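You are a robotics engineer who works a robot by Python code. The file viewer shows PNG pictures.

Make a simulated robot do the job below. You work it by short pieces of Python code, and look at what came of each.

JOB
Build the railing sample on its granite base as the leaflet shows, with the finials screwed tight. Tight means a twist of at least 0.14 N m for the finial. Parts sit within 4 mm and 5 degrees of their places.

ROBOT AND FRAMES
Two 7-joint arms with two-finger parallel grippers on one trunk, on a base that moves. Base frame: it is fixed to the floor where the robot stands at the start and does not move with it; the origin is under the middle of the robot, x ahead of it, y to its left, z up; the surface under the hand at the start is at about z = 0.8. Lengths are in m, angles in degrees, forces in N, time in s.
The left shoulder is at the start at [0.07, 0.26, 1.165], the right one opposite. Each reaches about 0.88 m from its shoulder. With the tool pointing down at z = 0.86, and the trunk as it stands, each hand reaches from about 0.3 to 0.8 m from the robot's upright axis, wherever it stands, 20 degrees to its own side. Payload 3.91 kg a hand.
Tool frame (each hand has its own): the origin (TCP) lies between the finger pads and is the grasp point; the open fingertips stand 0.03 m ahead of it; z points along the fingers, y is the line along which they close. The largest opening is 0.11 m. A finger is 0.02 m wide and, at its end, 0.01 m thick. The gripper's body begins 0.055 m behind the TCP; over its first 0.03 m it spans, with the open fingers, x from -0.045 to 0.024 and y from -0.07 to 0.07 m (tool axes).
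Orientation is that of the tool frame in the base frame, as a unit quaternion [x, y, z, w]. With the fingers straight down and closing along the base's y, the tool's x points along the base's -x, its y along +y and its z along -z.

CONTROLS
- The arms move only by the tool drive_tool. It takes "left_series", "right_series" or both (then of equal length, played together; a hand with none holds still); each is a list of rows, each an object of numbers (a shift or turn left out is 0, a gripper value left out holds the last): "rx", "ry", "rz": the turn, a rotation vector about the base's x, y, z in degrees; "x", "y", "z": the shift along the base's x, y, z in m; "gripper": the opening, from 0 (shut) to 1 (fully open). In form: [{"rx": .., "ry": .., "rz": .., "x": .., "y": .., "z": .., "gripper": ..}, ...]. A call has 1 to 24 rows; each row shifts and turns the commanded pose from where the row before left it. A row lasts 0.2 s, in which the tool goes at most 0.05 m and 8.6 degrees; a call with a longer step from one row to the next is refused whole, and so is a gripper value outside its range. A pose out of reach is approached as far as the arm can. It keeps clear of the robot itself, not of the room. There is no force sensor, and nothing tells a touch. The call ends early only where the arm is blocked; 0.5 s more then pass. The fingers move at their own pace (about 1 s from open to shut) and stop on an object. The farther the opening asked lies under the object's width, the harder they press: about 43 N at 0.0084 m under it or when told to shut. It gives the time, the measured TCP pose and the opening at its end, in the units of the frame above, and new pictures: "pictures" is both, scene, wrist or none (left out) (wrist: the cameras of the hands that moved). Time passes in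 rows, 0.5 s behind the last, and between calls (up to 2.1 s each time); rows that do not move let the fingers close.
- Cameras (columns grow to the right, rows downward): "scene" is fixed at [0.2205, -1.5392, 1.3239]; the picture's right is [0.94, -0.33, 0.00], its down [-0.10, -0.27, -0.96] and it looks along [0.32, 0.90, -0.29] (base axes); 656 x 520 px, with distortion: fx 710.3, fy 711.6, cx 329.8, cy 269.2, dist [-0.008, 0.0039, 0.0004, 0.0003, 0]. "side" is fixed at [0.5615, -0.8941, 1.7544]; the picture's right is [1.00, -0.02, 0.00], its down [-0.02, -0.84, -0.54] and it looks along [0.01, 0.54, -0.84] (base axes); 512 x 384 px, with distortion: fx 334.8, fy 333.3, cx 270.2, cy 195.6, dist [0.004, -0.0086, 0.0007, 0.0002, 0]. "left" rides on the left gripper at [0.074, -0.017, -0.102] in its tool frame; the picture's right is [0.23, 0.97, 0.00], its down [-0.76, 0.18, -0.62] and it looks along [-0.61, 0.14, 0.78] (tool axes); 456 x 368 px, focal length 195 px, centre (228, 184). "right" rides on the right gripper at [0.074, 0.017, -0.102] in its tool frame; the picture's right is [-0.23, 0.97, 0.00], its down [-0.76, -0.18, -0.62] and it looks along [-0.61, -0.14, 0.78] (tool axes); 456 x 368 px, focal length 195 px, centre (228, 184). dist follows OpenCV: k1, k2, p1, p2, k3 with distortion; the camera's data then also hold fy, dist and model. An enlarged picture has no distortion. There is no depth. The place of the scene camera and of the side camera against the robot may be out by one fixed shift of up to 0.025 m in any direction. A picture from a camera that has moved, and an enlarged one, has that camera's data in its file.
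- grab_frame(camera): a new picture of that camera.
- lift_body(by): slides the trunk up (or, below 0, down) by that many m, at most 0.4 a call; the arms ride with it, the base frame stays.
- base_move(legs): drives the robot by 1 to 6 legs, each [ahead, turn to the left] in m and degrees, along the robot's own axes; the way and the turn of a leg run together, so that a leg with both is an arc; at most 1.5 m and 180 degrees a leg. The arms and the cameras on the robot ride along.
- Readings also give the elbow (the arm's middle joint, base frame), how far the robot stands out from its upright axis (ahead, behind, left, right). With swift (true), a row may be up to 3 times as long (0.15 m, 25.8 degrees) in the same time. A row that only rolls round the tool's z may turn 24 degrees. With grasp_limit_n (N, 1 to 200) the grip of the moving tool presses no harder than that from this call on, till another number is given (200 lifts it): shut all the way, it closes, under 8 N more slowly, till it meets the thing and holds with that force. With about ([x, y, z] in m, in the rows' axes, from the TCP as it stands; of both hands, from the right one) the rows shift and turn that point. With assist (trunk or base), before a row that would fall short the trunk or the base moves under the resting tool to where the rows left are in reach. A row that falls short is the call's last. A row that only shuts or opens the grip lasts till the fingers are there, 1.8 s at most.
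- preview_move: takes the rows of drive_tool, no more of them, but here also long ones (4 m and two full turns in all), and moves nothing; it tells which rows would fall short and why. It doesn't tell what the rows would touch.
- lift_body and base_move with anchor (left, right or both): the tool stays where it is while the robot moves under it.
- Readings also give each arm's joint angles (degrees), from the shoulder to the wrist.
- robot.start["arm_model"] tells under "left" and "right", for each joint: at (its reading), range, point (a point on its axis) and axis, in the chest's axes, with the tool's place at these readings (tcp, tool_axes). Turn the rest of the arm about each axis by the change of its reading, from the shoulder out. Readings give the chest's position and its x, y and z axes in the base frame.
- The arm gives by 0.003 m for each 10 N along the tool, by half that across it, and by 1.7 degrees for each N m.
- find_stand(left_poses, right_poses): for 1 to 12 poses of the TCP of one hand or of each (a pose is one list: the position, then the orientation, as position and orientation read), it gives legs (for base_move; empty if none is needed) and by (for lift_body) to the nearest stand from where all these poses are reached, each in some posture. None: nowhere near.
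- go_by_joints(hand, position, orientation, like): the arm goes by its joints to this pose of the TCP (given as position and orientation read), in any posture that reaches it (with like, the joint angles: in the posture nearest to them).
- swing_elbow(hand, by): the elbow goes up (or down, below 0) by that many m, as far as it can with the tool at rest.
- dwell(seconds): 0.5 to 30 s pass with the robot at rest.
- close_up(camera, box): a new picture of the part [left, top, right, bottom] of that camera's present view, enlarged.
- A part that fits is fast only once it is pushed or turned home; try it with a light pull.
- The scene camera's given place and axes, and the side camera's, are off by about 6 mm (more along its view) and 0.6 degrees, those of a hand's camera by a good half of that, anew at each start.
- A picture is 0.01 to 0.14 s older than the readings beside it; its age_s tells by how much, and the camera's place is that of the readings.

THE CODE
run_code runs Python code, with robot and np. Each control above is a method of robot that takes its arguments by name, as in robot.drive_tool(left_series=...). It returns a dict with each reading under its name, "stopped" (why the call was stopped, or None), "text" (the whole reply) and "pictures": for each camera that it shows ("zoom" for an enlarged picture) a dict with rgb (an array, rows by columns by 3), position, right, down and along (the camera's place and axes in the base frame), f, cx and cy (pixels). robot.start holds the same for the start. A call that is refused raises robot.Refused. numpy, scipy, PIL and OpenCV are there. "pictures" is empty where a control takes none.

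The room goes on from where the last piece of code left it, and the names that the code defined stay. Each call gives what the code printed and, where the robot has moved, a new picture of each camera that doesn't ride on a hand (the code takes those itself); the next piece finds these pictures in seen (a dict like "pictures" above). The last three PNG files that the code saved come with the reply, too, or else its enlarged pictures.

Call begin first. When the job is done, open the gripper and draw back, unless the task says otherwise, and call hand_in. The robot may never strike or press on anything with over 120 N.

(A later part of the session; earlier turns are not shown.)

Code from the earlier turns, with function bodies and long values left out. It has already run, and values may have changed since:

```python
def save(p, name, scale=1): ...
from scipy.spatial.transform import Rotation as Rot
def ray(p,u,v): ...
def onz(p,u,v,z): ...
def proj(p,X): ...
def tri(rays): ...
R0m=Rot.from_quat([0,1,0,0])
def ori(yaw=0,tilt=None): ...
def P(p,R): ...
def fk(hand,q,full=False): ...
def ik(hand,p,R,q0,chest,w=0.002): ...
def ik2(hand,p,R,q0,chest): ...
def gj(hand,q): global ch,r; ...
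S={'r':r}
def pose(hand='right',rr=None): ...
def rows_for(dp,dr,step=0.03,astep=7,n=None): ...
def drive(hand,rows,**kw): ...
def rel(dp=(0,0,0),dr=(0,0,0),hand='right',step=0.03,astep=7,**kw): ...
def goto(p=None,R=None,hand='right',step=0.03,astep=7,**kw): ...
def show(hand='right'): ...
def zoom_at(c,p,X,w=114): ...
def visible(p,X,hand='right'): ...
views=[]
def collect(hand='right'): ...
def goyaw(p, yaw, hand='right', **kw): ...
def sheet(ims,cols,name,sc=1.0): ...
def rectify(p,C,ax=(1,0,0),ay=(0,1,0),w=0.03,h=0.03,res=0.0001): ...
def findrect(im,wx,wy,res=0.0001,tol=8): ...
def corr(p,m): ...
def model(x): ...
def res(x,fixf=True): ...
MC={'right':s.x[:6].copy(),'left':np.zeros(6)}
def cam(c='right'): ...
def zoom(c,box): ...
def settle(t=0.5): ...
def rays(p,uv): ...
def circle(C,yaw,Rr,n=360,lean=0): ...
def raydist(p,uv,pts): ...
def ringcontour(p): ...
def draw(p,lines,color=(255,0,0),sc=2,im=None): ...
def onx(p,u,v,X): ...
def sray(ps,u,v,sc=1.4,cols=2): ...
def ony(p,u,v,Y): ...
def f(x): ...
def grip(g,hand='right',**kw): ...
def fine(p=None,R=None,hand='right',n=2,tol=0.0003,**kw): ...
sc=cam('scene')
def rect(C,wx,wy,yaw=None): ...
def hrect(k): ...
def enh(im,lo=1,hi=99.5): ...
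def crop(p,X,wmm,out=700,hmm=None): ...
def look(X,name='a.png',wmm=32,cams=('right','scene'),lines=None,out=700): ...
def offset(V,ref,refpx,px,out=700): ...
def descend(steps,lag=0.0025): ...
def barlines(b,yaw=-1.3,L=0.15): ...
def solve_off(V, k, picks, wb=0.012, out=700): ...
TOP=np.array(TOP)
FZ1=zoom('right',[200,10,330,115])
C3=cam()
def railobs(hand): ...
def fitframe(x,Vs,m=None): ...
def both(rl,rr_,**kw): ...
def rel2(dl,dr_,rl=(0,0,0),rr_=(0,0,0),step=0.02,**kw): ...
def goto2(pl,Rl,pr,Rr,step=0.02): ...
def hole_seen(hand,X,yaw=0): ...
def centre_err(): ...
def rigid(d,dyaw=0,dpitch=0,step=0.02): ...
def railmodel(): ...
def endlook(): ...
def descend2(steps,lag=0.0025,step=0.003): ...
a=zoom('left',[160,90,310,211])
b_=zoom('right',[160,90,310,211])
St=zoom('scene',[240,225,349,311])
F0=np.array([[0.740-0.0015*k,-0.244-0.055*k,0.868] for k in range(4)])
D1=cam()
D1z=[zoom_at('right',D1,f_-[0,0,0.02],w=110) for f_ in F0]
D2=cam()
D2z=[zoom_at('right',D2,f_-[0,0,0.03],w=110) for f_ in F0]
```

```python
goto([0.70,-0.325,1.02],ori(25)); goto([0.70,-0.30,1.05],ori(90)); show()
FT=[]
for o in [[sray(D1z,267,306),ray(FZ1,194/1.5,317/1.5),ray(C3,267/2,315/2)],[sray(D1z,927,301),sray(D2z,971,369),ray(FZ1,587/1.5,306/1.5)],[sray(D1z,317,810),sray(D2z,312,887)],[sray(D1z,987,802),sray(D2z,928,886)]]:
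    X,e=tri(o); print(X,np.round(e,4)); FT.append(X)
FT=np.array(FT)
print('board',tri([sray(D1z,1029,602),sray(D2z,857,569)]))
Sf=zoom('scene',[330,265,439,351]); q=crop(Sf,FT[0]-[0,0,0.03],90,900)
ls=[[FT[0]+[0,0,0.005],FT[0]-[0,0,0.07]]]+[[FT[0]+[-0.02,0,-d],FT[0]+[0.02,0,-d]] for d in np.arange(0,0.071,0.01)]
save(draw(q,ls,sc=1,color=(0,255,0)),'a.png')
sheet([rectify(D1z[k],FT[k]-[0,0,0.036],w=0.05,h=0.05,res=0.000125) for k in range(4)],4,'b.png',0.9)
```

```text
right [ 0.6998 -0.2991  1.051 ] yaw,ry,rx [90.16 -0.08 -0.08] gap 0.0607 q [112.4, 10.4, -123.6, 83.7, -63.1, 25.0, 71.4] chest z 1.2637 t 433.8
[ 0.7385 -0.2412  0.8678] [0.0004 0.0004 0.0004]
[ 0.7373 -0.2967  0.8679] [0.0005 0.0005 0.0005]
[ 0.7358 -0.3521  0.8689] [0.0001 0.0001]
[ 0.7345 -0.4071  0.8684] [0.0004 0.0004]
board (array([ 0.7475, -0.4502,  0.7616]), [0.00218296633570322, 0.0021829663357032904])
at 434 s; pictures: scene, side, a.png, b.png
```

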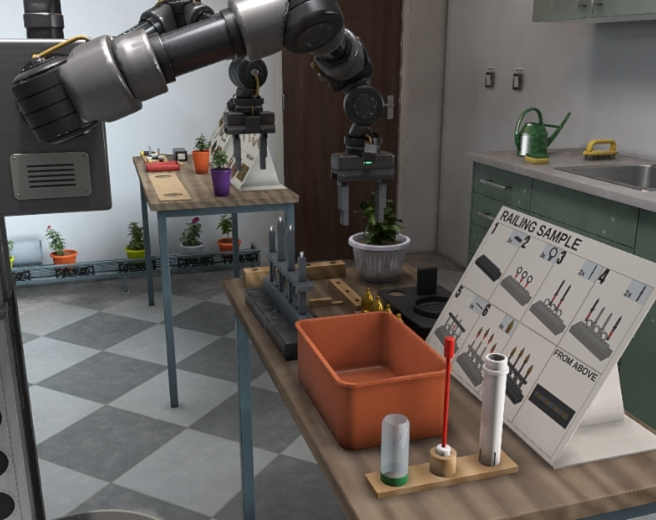

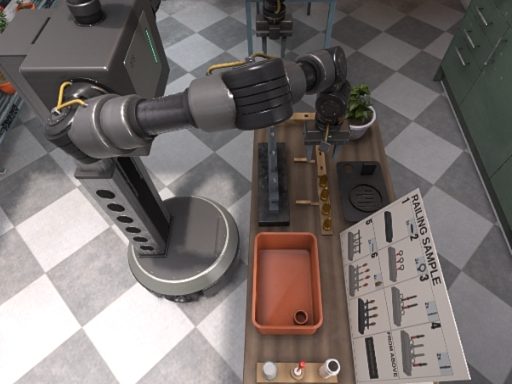

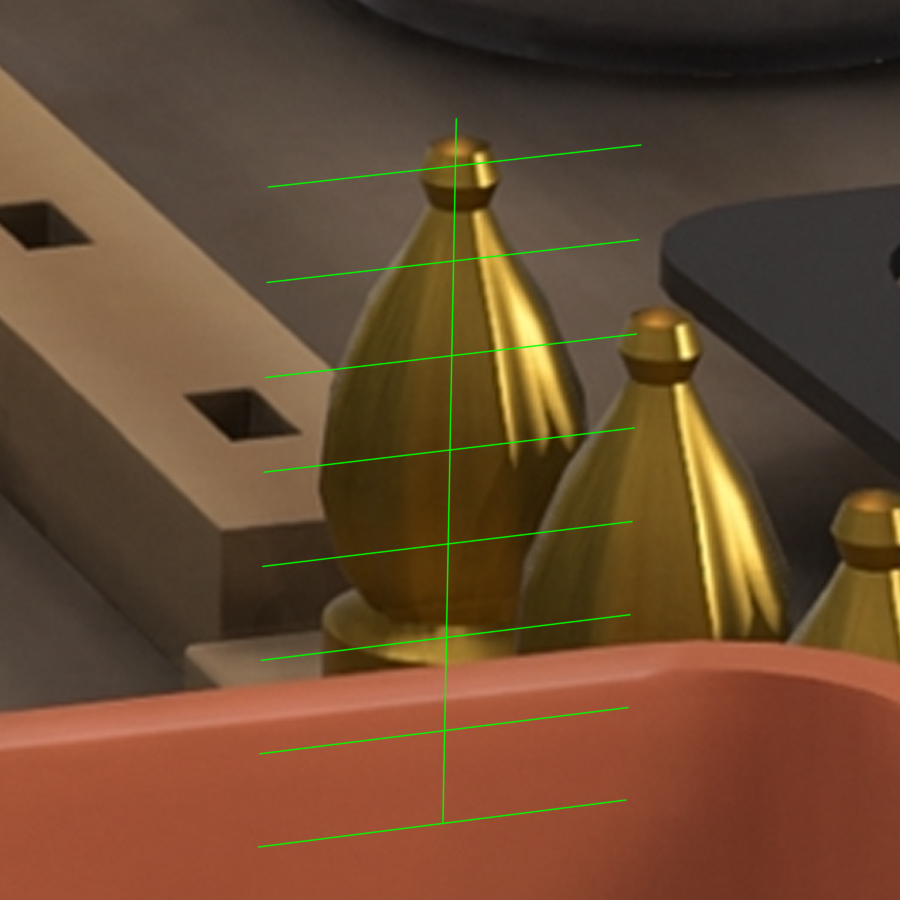

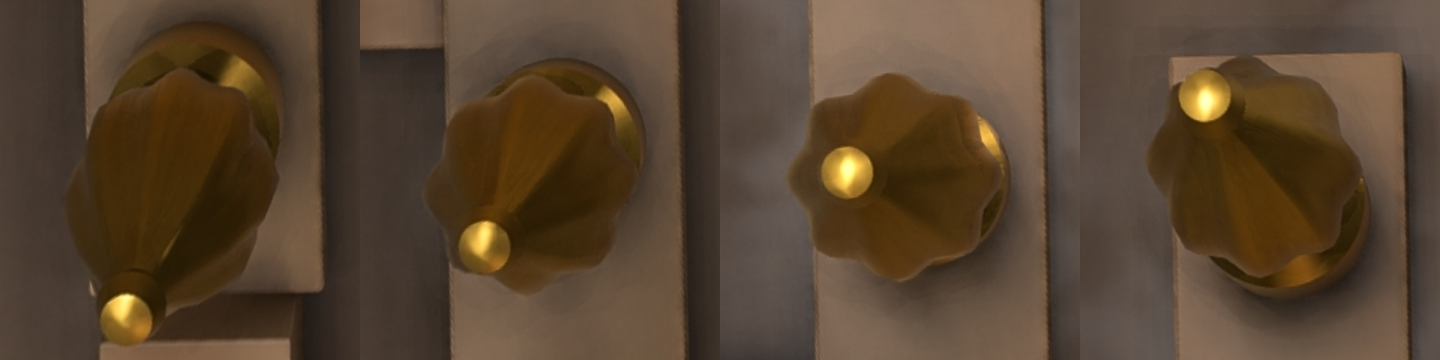

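```python
FT[:,2]=0.870
def hcircle(C,rad,n=48):
    t=np.linspace(0,2*np.pi,n+1); return np.array(C)+rad*np.c_[np.cos(t),np.sin(t),0*t]
def finlines(tip,R=None):
    ax=np.array([0,0,-1.]) 
    return [hcircle(tip+0.004*ax,0.004),hcircle(tip+0.036*ax,0.014),hcircle(tip+0.063*ax,0.0133),[tip,tip+0.063*ax]]
grip(0.42); f_=FT[0]
goto(f_+[0,0,0.08],ori(111.2)); fine(f_+[0,0,0.02],ori(111.2),n=1); settle(); show()
z=zoom('right',[165,90,305,203]); zs=crop(zoom('scene',[320,255,429,341]),f_-[0,0,0.015],110,552)
sheet([draw(z,finlines(f_),sc=1.5,color=(0,255,0)),draw(zs,finlines(f_),sc=1,color=(0,255,0))],2,'a.png')
```

```text
right [ 0.7376 -0.2415  0.8891] yaw,ry,rx [111.09   0.09   0.06] gap 0.0466 q [90.4, -3.5, -126.9, 54.2, -58.8, 20.9, 41.1] chest z 1.2694 t 437.7
at 438 s; pictures: scene, side, a.png
```

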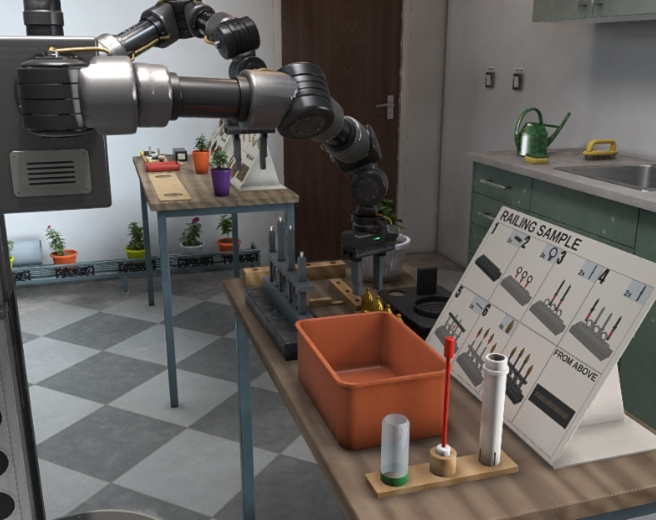

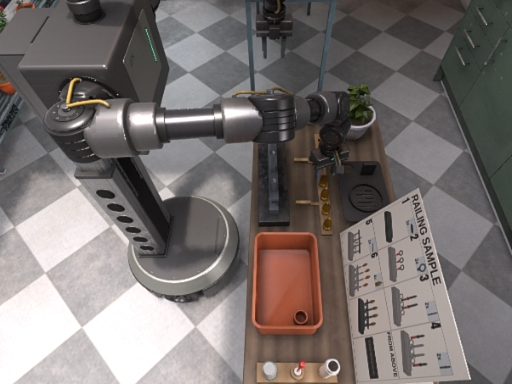

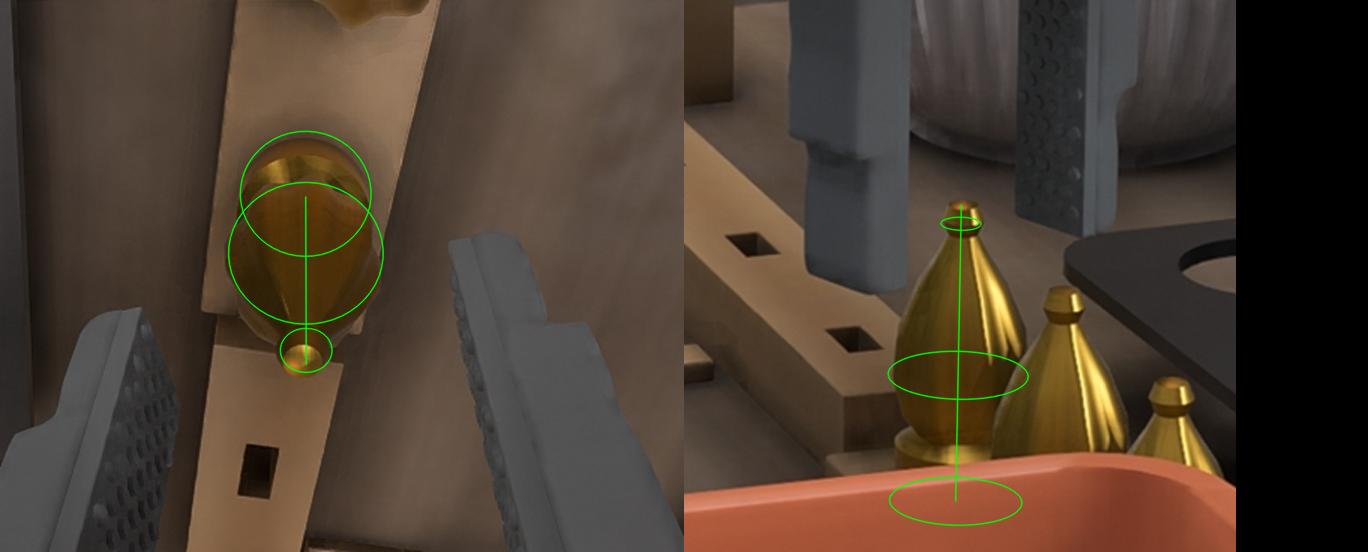

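```python
rel([0.0012,0.0006,-0.0465],step=0.012); settle(); show()
z0=zoom('right',[165,110,305,223])
print(grip(0.0,grasp_limit_n=15)); settle(); show(); GR=pose()
z1=zoom('right',[165,110,305,223])
rel([0,0,0.02],step=0.005); rel([0,0,0.05]); settle(); show()
z2=zoom('right',[165,110,305,223]); sheet([z0,z1,z2],3,'a.png')
pp=pose()[0]; zs=crop(zoom_at('scene',sc,pp,w=100),pp-[0,0,0.005],100,900); save(zs,'b.png')
```

```text
right [ 0.7402 -0.2411  0.8442] yaw,ry,rx [111.09   0.09   0.06] gap 0.0466 q [84.8, -5.5, -127.1, 46.6, -58.3, 20.0, 37.2] chest z 1.2629 t 439.5
0.0263
right [ 0.7401 -0.2414  0.8441] yaw,ry,rx [111.09   0.25   0.04] gap 0.0263 q [84.7, -5.6, -127.2, 46.2, -58.5, 20.3, 36.9] chest z 1.2629 t 442.4
right [ 0.7383 -0.2405  0.9124] yaw,ry,rx [111.19   0.25   0.03] gap 0.0263 q [92.3, -2.4, -122.1, 55.3, -64.0, 19.8, 39.2] chest z 1.2629 t 444.8
at 445 s; pictures: scene, side, a.png, b.png
```

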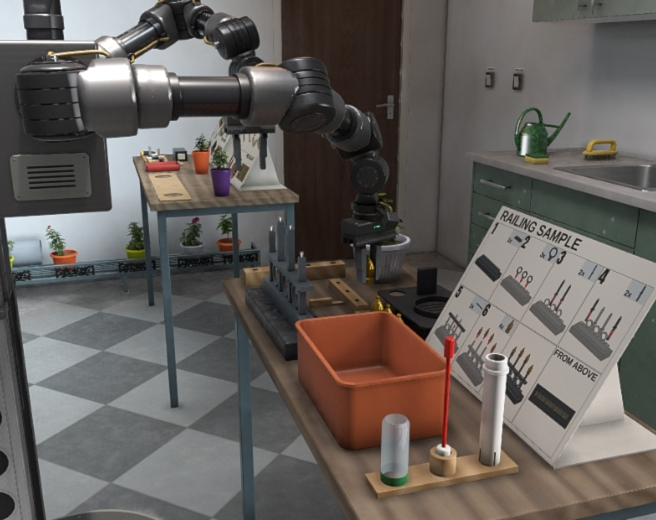

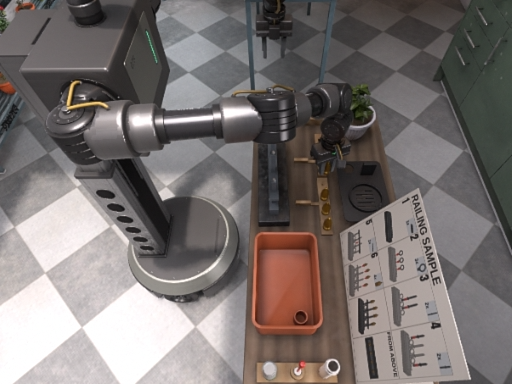

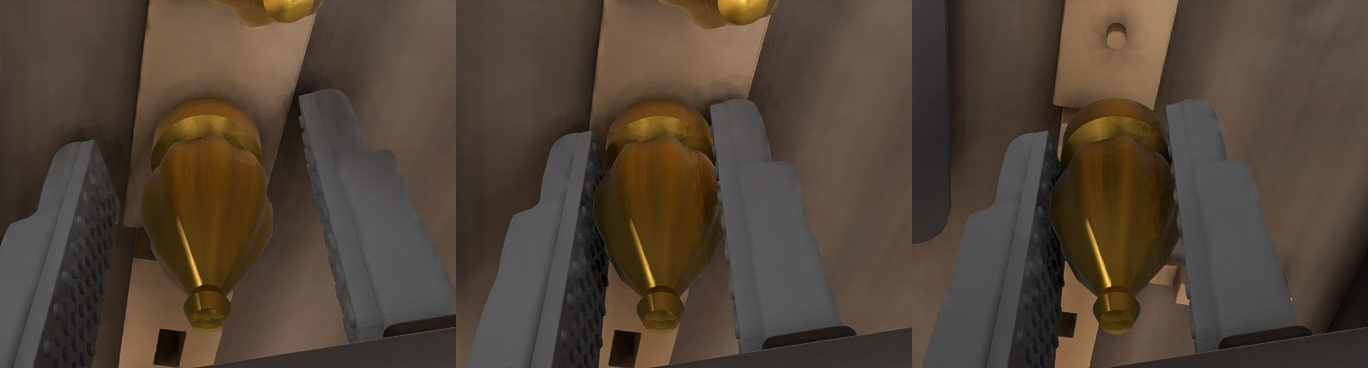

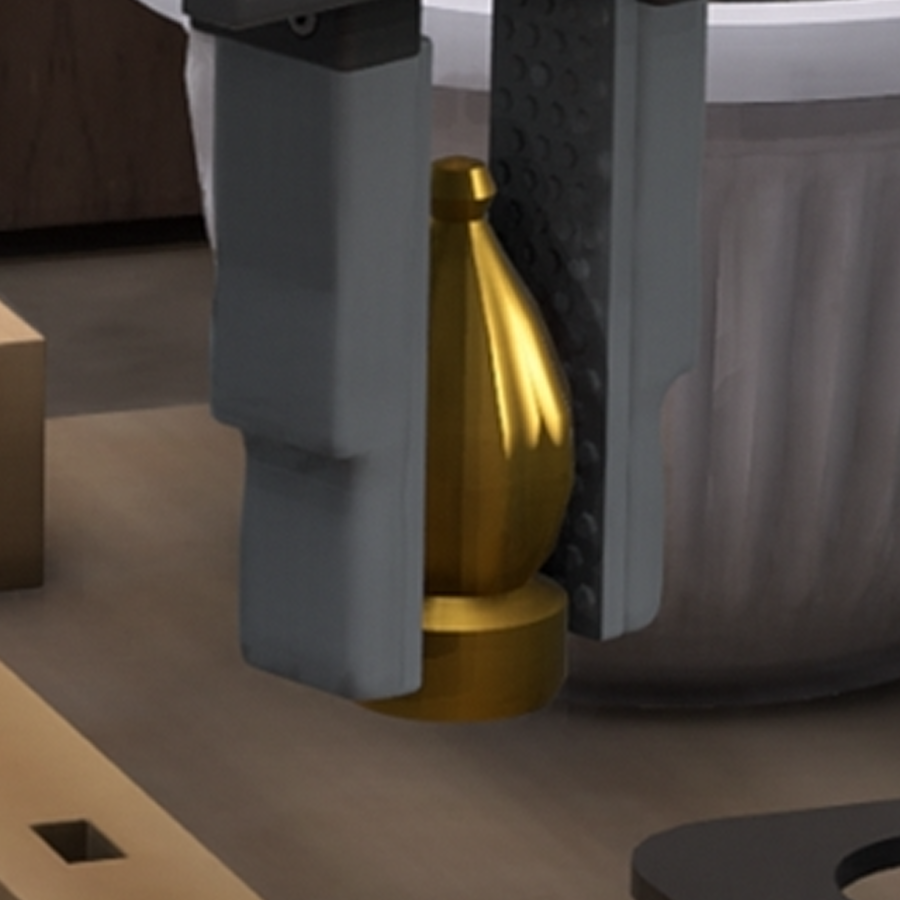

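```python
def yaw_now():
    y0=(pose()[1]*R0m.inv()).as_euler('zyx',degrees=True)[0]
    q7=S['r']['right_joint angles'][6]
    while y0+q7<0: y0+=360
    while y0+q7>360: y0-=360
    return y0
def roll(deg,per=20,dz=0,**kw):
    n=int(np.ceil(abs(deg)/per))
    return drive('right',[{'rz':deg/n} if dz==0 else {'rz':deg/n,'z':dz/n} for _ in range(n)],**kw)
goto([0.70,-0.2,1.08],ori(150)); t=TOP[0]
goto([t[0],t[1],1.08],ori(180)); fine([t[0],t[1],t[2]+0.035+0.040],ori(180),n=1); settle(); show()
def finview(t,name='a.png'):
    z=zoom('right',[185,100,275,173]); z2=zoom('right',[185,150,275,223])
    pp=pose()[0]; mid=np.array([t[0],t[1],(t[2]+pp[2]-0.035)/2]); zs=crop(zoom_at('scene',sc,mid,w=100),mid,70,736)
    L=np.vstack([z['rgb'],z2['rgb']]); 
    o=np.hstack([L,zs['rgb']]); save(enh(o,0.2,99.8),name); return z,z2,zs
W1=finview(t)
roll(76); settle(); show(); W2=finview(t,'b.png')
```

```text
right [ 0.5688 -0.1251  1.0611] yaw,ry,rx [179.77  -0.23   0.11] gap 0.0263 q [114.4, -6.2, -110.2, 98.0, -63.9, 20.7, 13.7] chest z 1.2641 t 450.3
right [ 0.5694 -0.1238  1.0622] yaw,ry,rx [-104.79    0.07    0.09] gap 0.0263 q [120.8, -8.8, -119.6, 99.4, -51.1, 24.7, -57.7] chest z 1.2653 t 452.0
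at 452 s; pictures: scene, side, a.png, b.png
```

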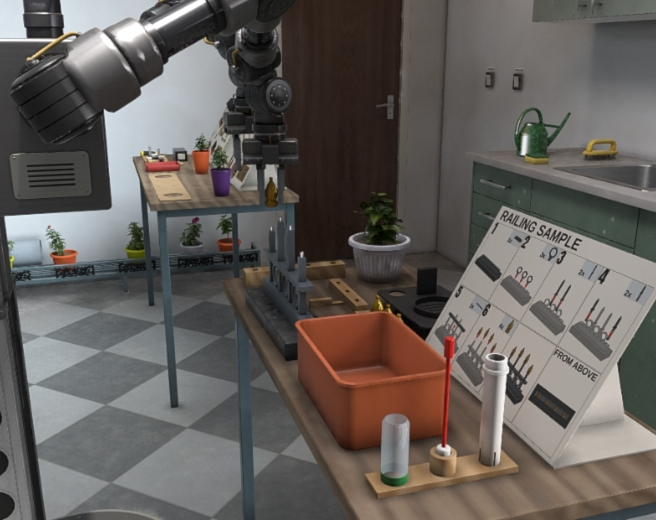

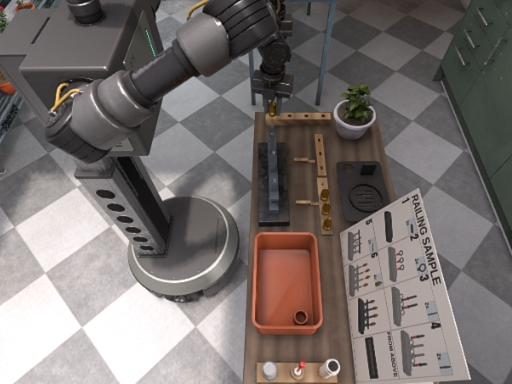

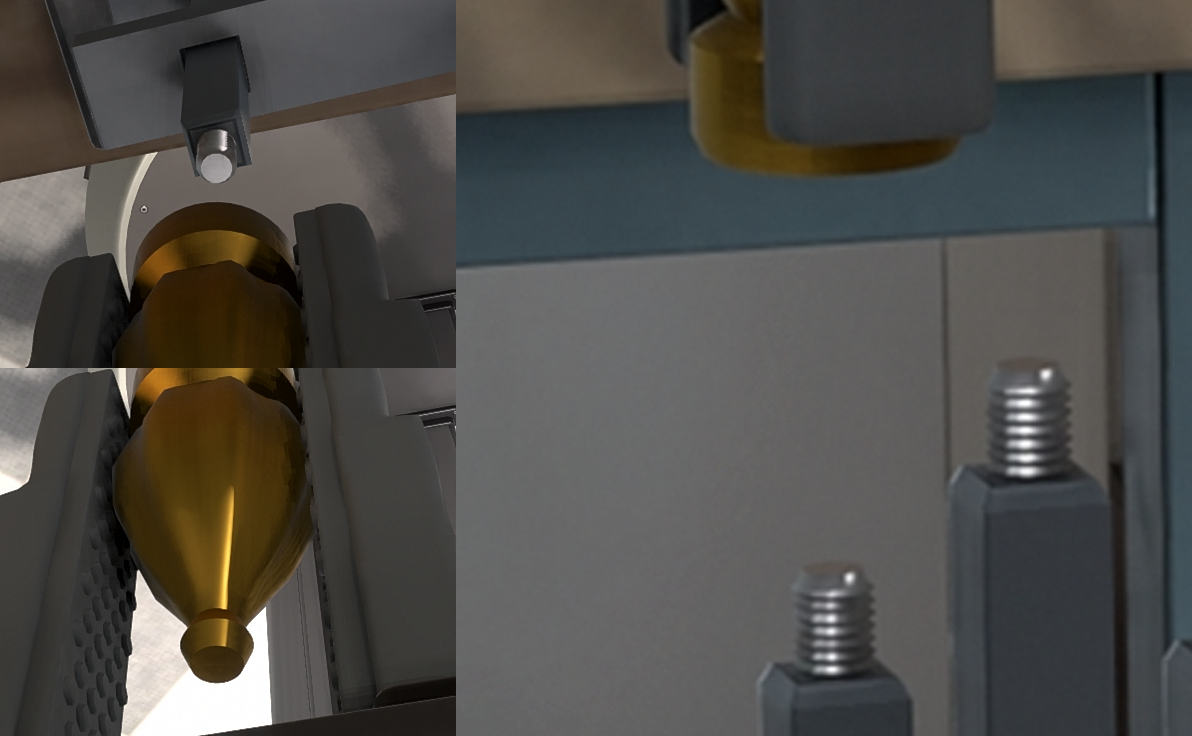

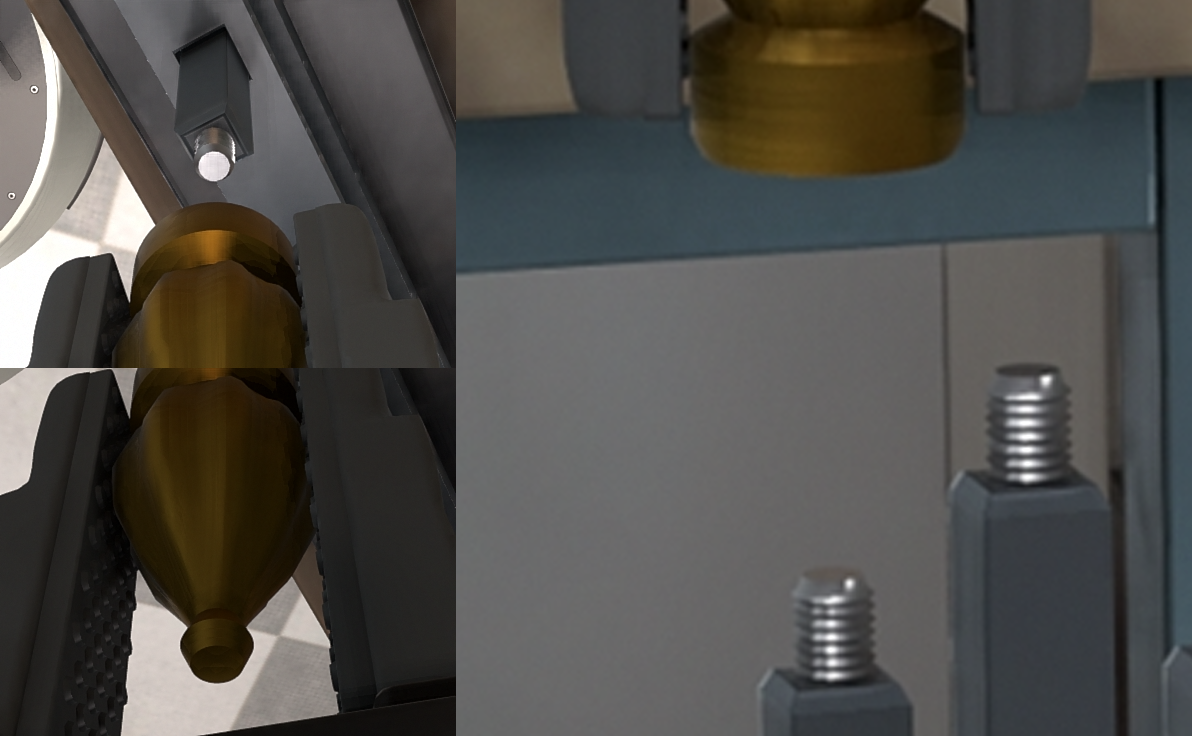

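```python
# camera pose in the tool frame (mean over the calibration views)
def toolpose_from_cam(p):
    B=np.array([p['right'],p['down'],p['along']]).T; Rt=B@CT_R.T
    return p['position']-Rt@CT_p,Rt
CT_p=np.mean([v['pose'][1].inv().apply(corr(v['full'],MC['right'])['position']-v['pose'][0]) for v in views],0)
CT_R=Rot.from_matrix([v['pose'][1].inv().as_matrix()@np.array([corr(v['full'],MC['right'])[k] for k in ('right','down','along')]).T for v in views]).mean().as_matrix()
print(CT_p)
def studoff(W,uv,depth):
    pt,Rt=toolpose_from_cam(W[0]); X=onz(W[0],*uv,pt[2]-depth); ax=pt+Rt[:,2]*0.035
    return (X-ax)[:2]*1000
for dep in (0.075,0.076,0.077,0.078): print(dep,studoff(W1,(216,167),dep),studoff(W2,(214,165),dep))
zs=W2[2]
print('finial bottom front',ony(zs,827-456,177,t[1]-0.0125),'collar centre',ony(zs,827-456,110,t[1]),'stud top',ony(zs,833-456,575,t[1]),'shoulder',ony(zs,835-456,677,t[1]))
pt,Rt=toolpose_from_cam(W2[0])
for nm,p_,uv,zz in [('tip',W2[1],(215,668-368),-0.026),('knob',W2[1],(216.5,645-368),-0.022),('collar far edge',W2[0],(216,202),0.0335)]:
    o,d=ray(p_,*uv); o=Rt.T@(o-pt); d=Rt.T@d; print(nm,(o+d*(zz-o[2])/d[2])*1000)
```

```text
[ 0.076   0.0166 -0.1027]
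0.075 [-0.504   0.2931] [-0.6652  0.1269]
0.076 [-0.9308  0.3905] [-0.87   -0.2588]
0.077 [-1.3576  0.4879] [-1.0748 -0.6445]
0.078 [-1.7845  0.5852] [-1.2796 -1.0302]
finial bottom front [ 0.5651 -0.1363  1.028 ] collar centre [ 0.5685 -0.1238  1.0316] stud top [ 0.5681 -0.1238  0.9864] shoulder [ 0.568  -0.1238  0.9764]
tip [ -1.1735  -0.6863 -26.    ]
knob [ -1.5802  -0.5972 -22.    ]
collar far edge [11.8388  2.4723 33.5   ]
at 452 s; pictures: none, as the robot has not moved
```

```python
rel([-0.0006,0.0002,-0.038],step=0.008); settle(); show(); W3=finview(t)
```

```text
right [ 0.5688 -0.1248  1.0227] yaw,ry,rx [-104.22    0.07    0.09] gap 0.0263 q [116.4, -9.9, -121.8, 99.0, -50.2, 20.4, -58.2] chest z 1.2653 t 454.0
at 454 s; pictures: scene, side, a.png
```

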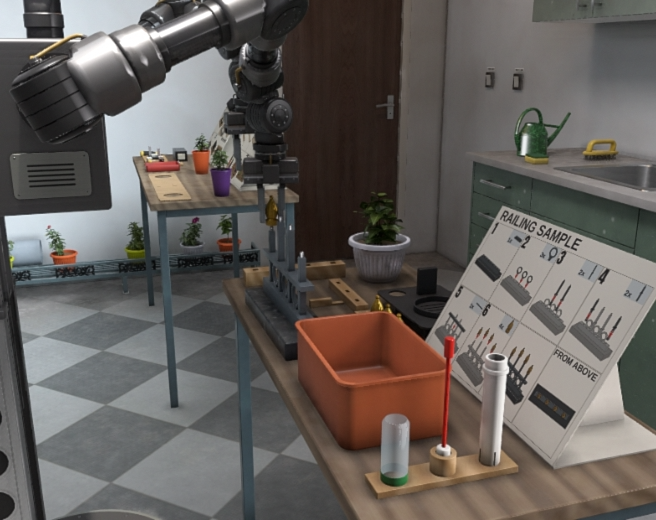

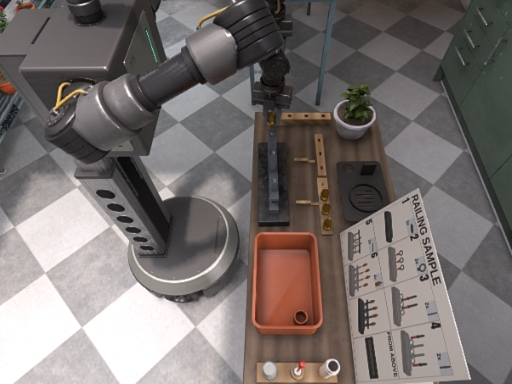

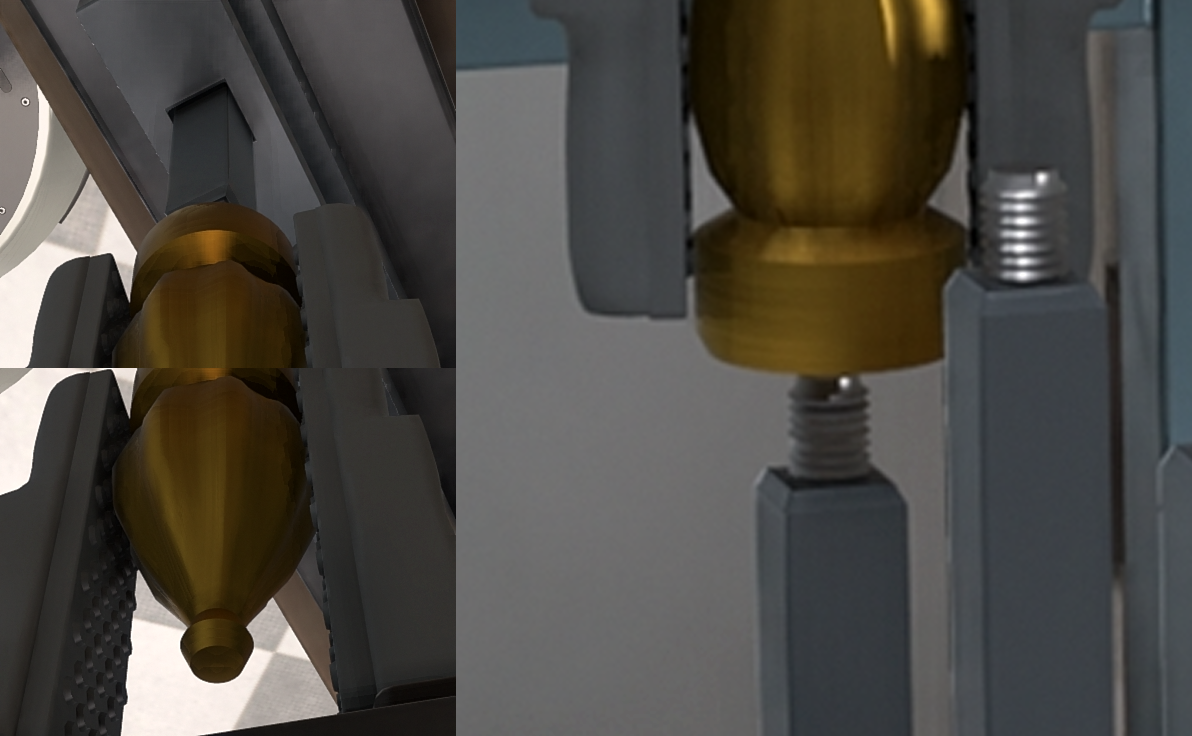

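```python
lag=descend([0.003,0.002,0.002,0.002,0.002,0.002],lag=0.0018)
settle(); show(); W4=finview(t)
```

```text
[ 0.5694 -0.1244  1.0209] lag 1.2
[ 0.5689 -0.1242  1.0188] lag 1.1
[ 0.5687 -0.1232  1.0157] lag 0.0
[ 0.5688 -0.123   1.0157] lag 2.0
right [ 0.5687 -0.123   1.0157] yaw,ry,rx [-104.22    0.07    0.09] gap 0.0263 q [115.5, -10.2, -122.3, 98.6, -50.0, 19.7, -58.3] chest z 1.2653 t 456.8
at 457 s; pictures: scene, side, a.png
```

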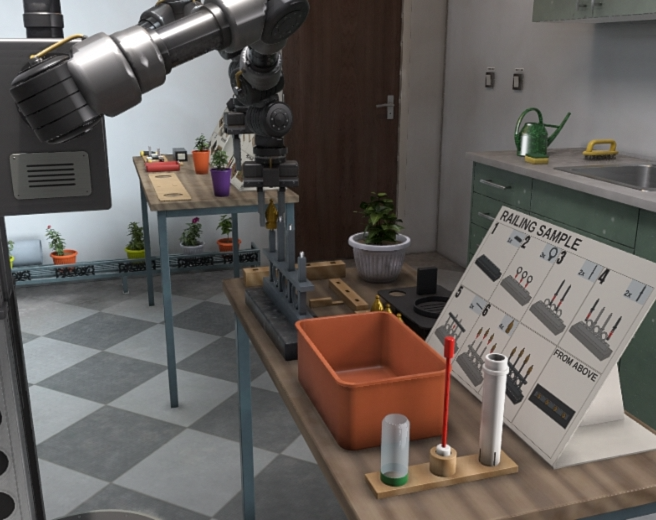

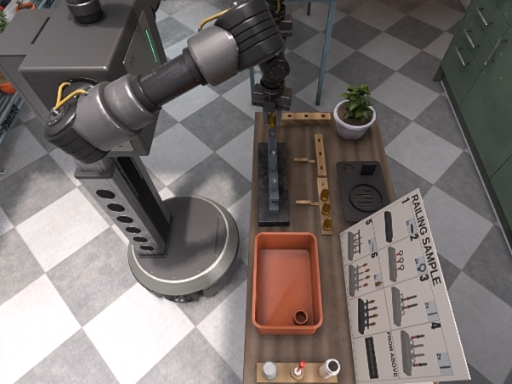

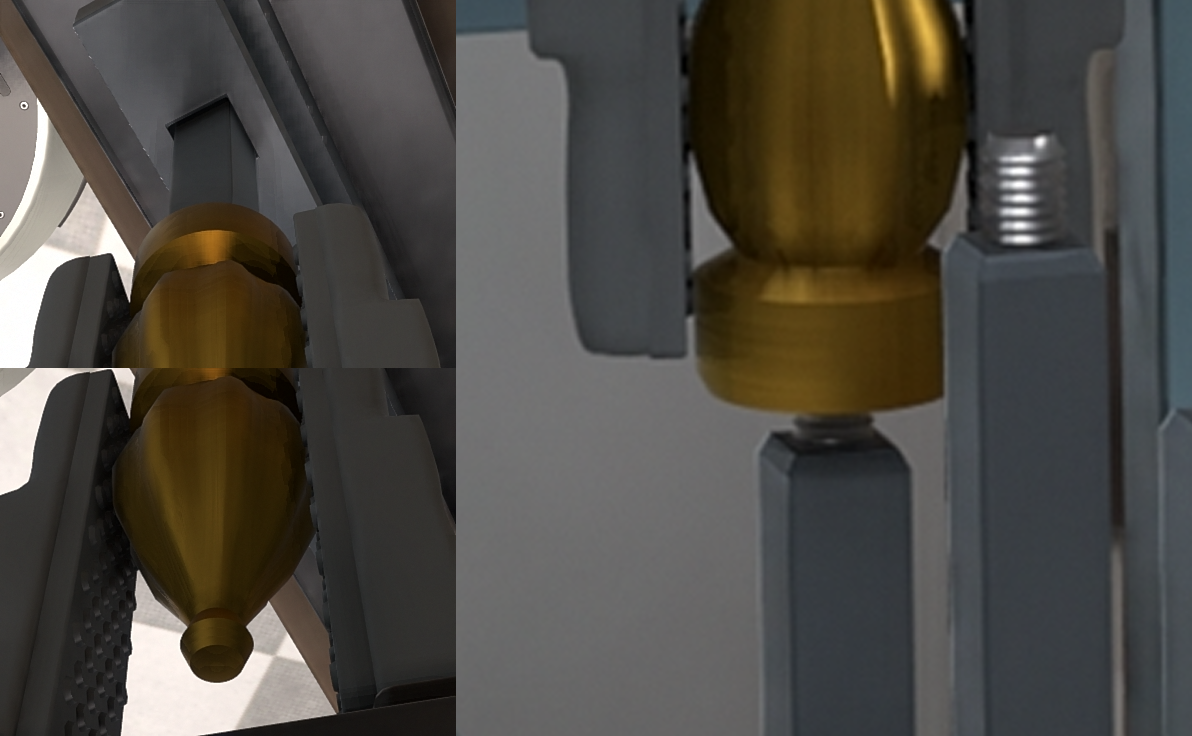

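```python
def snap(t):
    z=zoom('right',[190,120,275,215]); z=z['rgb'][:,60:400]
    X=t-[0,0,0.002]; zs=crop(zoom_at('scene',sc,X,w=100),X,36,340,hmm=30)
    return np.vstack([enh(z,0.2,99.8),enh(zs['rgb'],0.2,99.8)])
ims=[snap(t)]
for i in range(4):
    roll(-55,per=8); p_=pose()[0]; print(p_,round(yaw_now(),1),S['r']['right_finger_gap'],S['r']['right_joint angles']); ims.append(snap(t))
sheet(ims,5,'a.png',0.9)
```

```text
[ 0.5686 -0.1232  1.0154] 200.6 0.0262 [110.6, -7.6, -115.1, 97.6, -59.5, 16.5, -6.5]
[ 0.569  -0.1243  1.0151] 145.4 0.0262 [106.3, -6.4, -108.7, 96.5, -68.0, 13.5, 46.2]
[ 0.5694 -0.1245  1.0149] 90.5 0.0262 [104.1, -6.1, -106.5, 95.5, -71.1, 12.2, 100.0]
[ 0.5692 -0.1245  1.0147] 35.4 0.0262 [104.1, -6.0, -105.9, 95.2, -71.8, 12.8, 154.6]
at 464 s; pictures: scene, side, a.png
```

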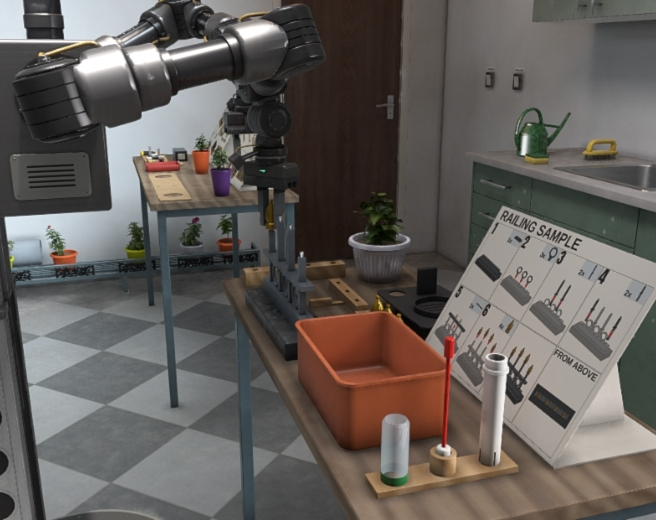

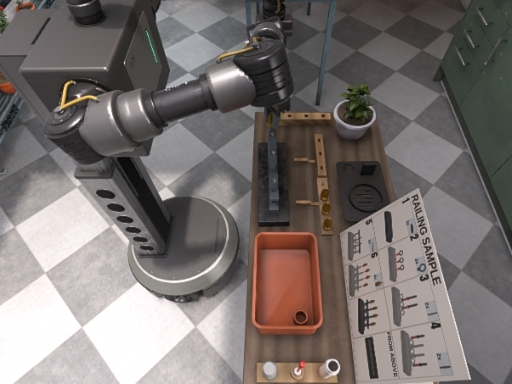

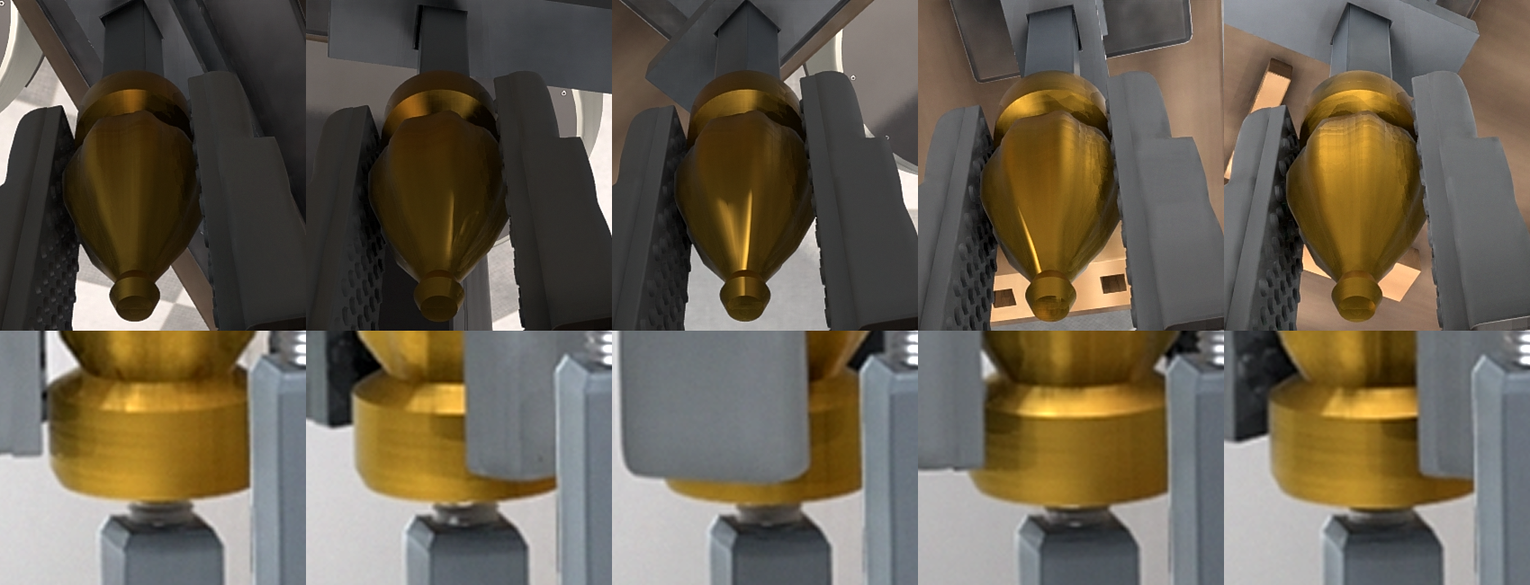

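```python
def rewind(deg):
    grip(0.34); ok=roll(deg,per=15); settle(); return ok
def stroke(deg,pitch=0.0014,force=15):
    grip(0.0,grasp_limit_n=force); g0=S['r']['right_finger_gap']
    ok=roll(-deg,per=8,dz=-pitch*deg/360); print('stroke',deg,pose()[0],round(yaw_now(),1),'gap',g0,S['r']['right_finger_gap'],S['r']['right_joint angles']); return ok
rel([0,0,0.0008]); ims=[]
for i in range(2):
    if not rewind(315): break
    show(); ims.append(snap(t))
    if not stroke(315): break
    ims.append(snap(t))
sheet(ims,4,'a.png',1)
```

```text
right [ 0.5688 -0.1244  1.0151] yaw,ry,rx [-9.52  0.01 -0.11] gap 0.0371 q [117.8, -11.6, -125.7, 99.1, -45.3, 21.2, -151.3] chest z 1.2654 t 469.9
stroke 315 [ 0.5691 -0.1253  1.0141] 35.5 gap 0.0263 0.0263 [103.9, -5.9, -106.0, 95.3, -71.7, 12.5, 154.4]
right [ 0.5699 -0.1254  1.0147] yaw,ry,rx [-9.52  0.24 -0.1 ] gap 0.0372 q [117.1, -11.1, -124.8, 99.0, -46.6, 20.6, -152.0] chest z 1.266 t 485.8
stroke 315 [ 0.5688 -0.1243  1.0156] 35.0 gap 0.0257 0.0259 [103.7, -5.8, -105.6, 95.2, -72.1, 12.3, 154.7]
at 496 s; pictures: scene, side, a.png
```

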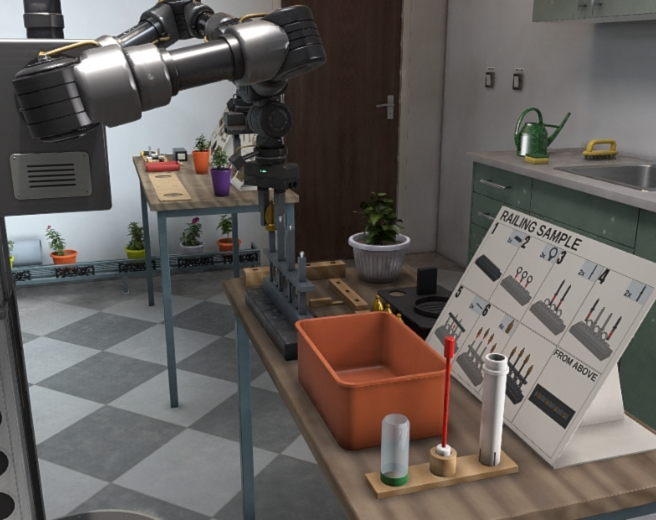

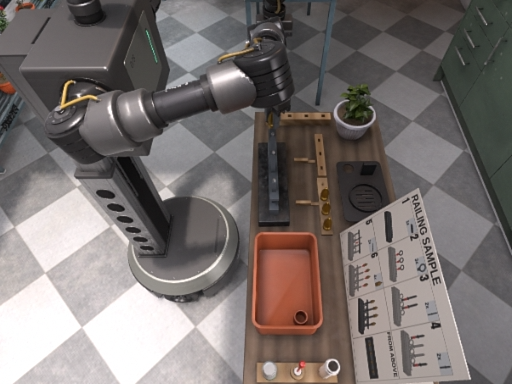

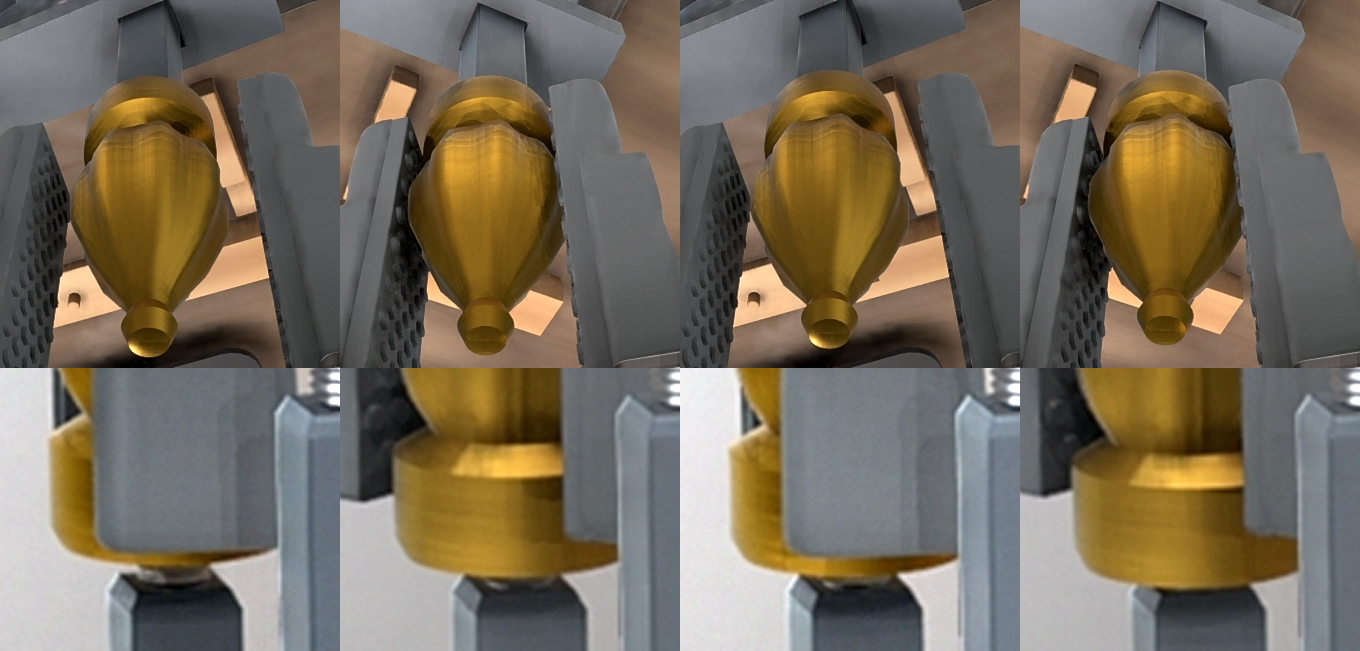

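```python
rel([0,0,-0.002]); rewind(315); grip(0.0,grasp_limit_n=15); show(); ims=[snap(t)]
for i in range(9):
    roll(-35,per=7); print(pose()[0],round(yaw_now(),1),S['r']['right_finger_gap']); ims.append(snap(t))
    if S['r']['right_finger_gap']>0.0269: break
sheet(ims,5,'a.png',0.85)
```

```text
right [ 0.5687 -0.1237  1.0142] yaw,ry,rx [-9.98  0.36 -0.2 ] gap 0.0263 q [117.3, -11.6, -125.5, 98.7, -45.8, 21.2, -151.3] chest z 1.2651 t 503.5
[ 0.5689 -0.1237  1.0141] 315.4 0.0263
[ 0.5686 -0.1239  1.014 ] 280.1 0.0263
[ 0.5684 -0.1239  1.0139] 245.2 0.0263
[ 0.5683 -0.1236  1.0138] 210.1 0.0263
[ 0.5686 -0.1229  1.0135] 175.3 0.0263
[ 0.5688 -0.1229  1.0134] 140.3 0.0263
[ 0.5685 -0.1234  1.0133] 105.0 0.0263
[ 0.5691 -0.1252  1.0134] 70.2 0.0263
[ 0.5689 -0.125   1.0133] 34.9 0.0263
at 516 s; pictures: scene, side, a.png
```

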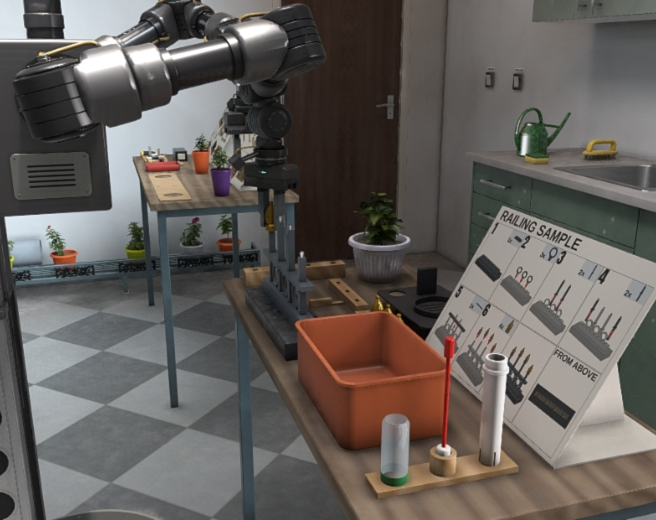

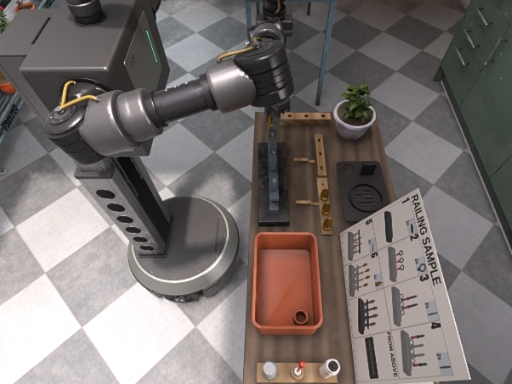

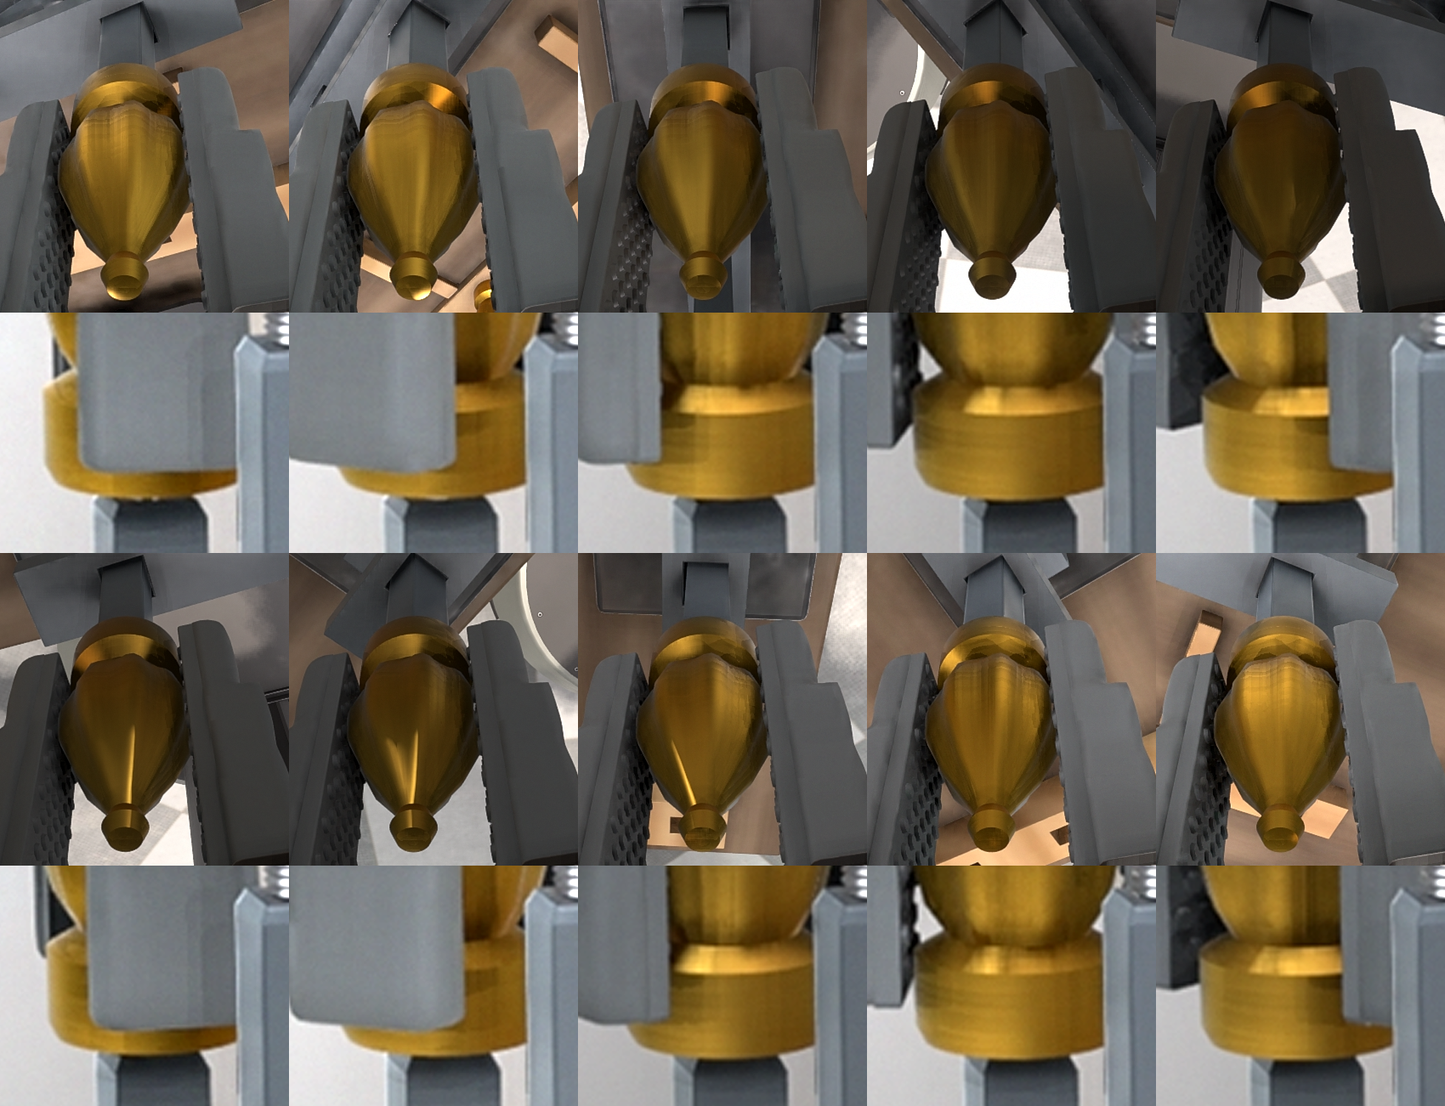

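```python
rel([0,0,-0.001]); rewind(315); grip(0.0,grasp_limit_n=15); show(); ims=[snap(t)]; g0=S['r']['right_finger_gap']
for i in range(15):
    roll(-21,per=7); print(pose()[0],round(yaw_now(),1),S['r']['right_finger_gap']); ims.append(snap(t))
    if S['r']['right_finger_gap']>g0+0.0004: break
sheet([i[:368] for i in ims[-12:]],4,'a.png',1)
```

```text
right [ 0.5683 -0.1238  1.0122] yaw,ry,rx [-9.98  0.13 -0.22] gap 0.0261 q [117.8, -12.0, -126.3, 98.8, -44.8, 21.3, -150.8] chest z 1.2626 t 523.2
[ 0.5683 -0.1242  1.0121] 329.1 0.0261
[ 0.5697 -0.1241  1.0119] 308.2 0.0261
[ 0.5697 -0.124   1.0118] 287.2 0.0261
[ 0.5696 -0.124   1.0118] 266.1 0.0261
[ 0.5695 -0.124   1.0118] 245.2 0.0261
[ 0.5695 -0.1236  1.0117] 224.2 0.0261
[ 0.5694 -0.1239  1.0116] 203.1 0.0261
[ 0.5692 -0.1242  1.0116] 182.1 0.0261
[ 0.5697 -0.1236  1.0116] 161.1 0.0261
[ 0.5685 -0.1245  1.0111] 140.1 0.026
[ 0.5694 -0.1248  1.0122] 119.1 0.026
[ 0.5682 -0.1246  1.0123] 98.3 0.026
[ 0.5685 -0.1244  1.0124] 77.4 0.0259
[ 0.568  -0.1246  1.0127] 56.3 0.0265
[ 0.5684 -0.1243  1.0128] 35.5 0.026
at 539 s; pictures: scene, side, a.png
```

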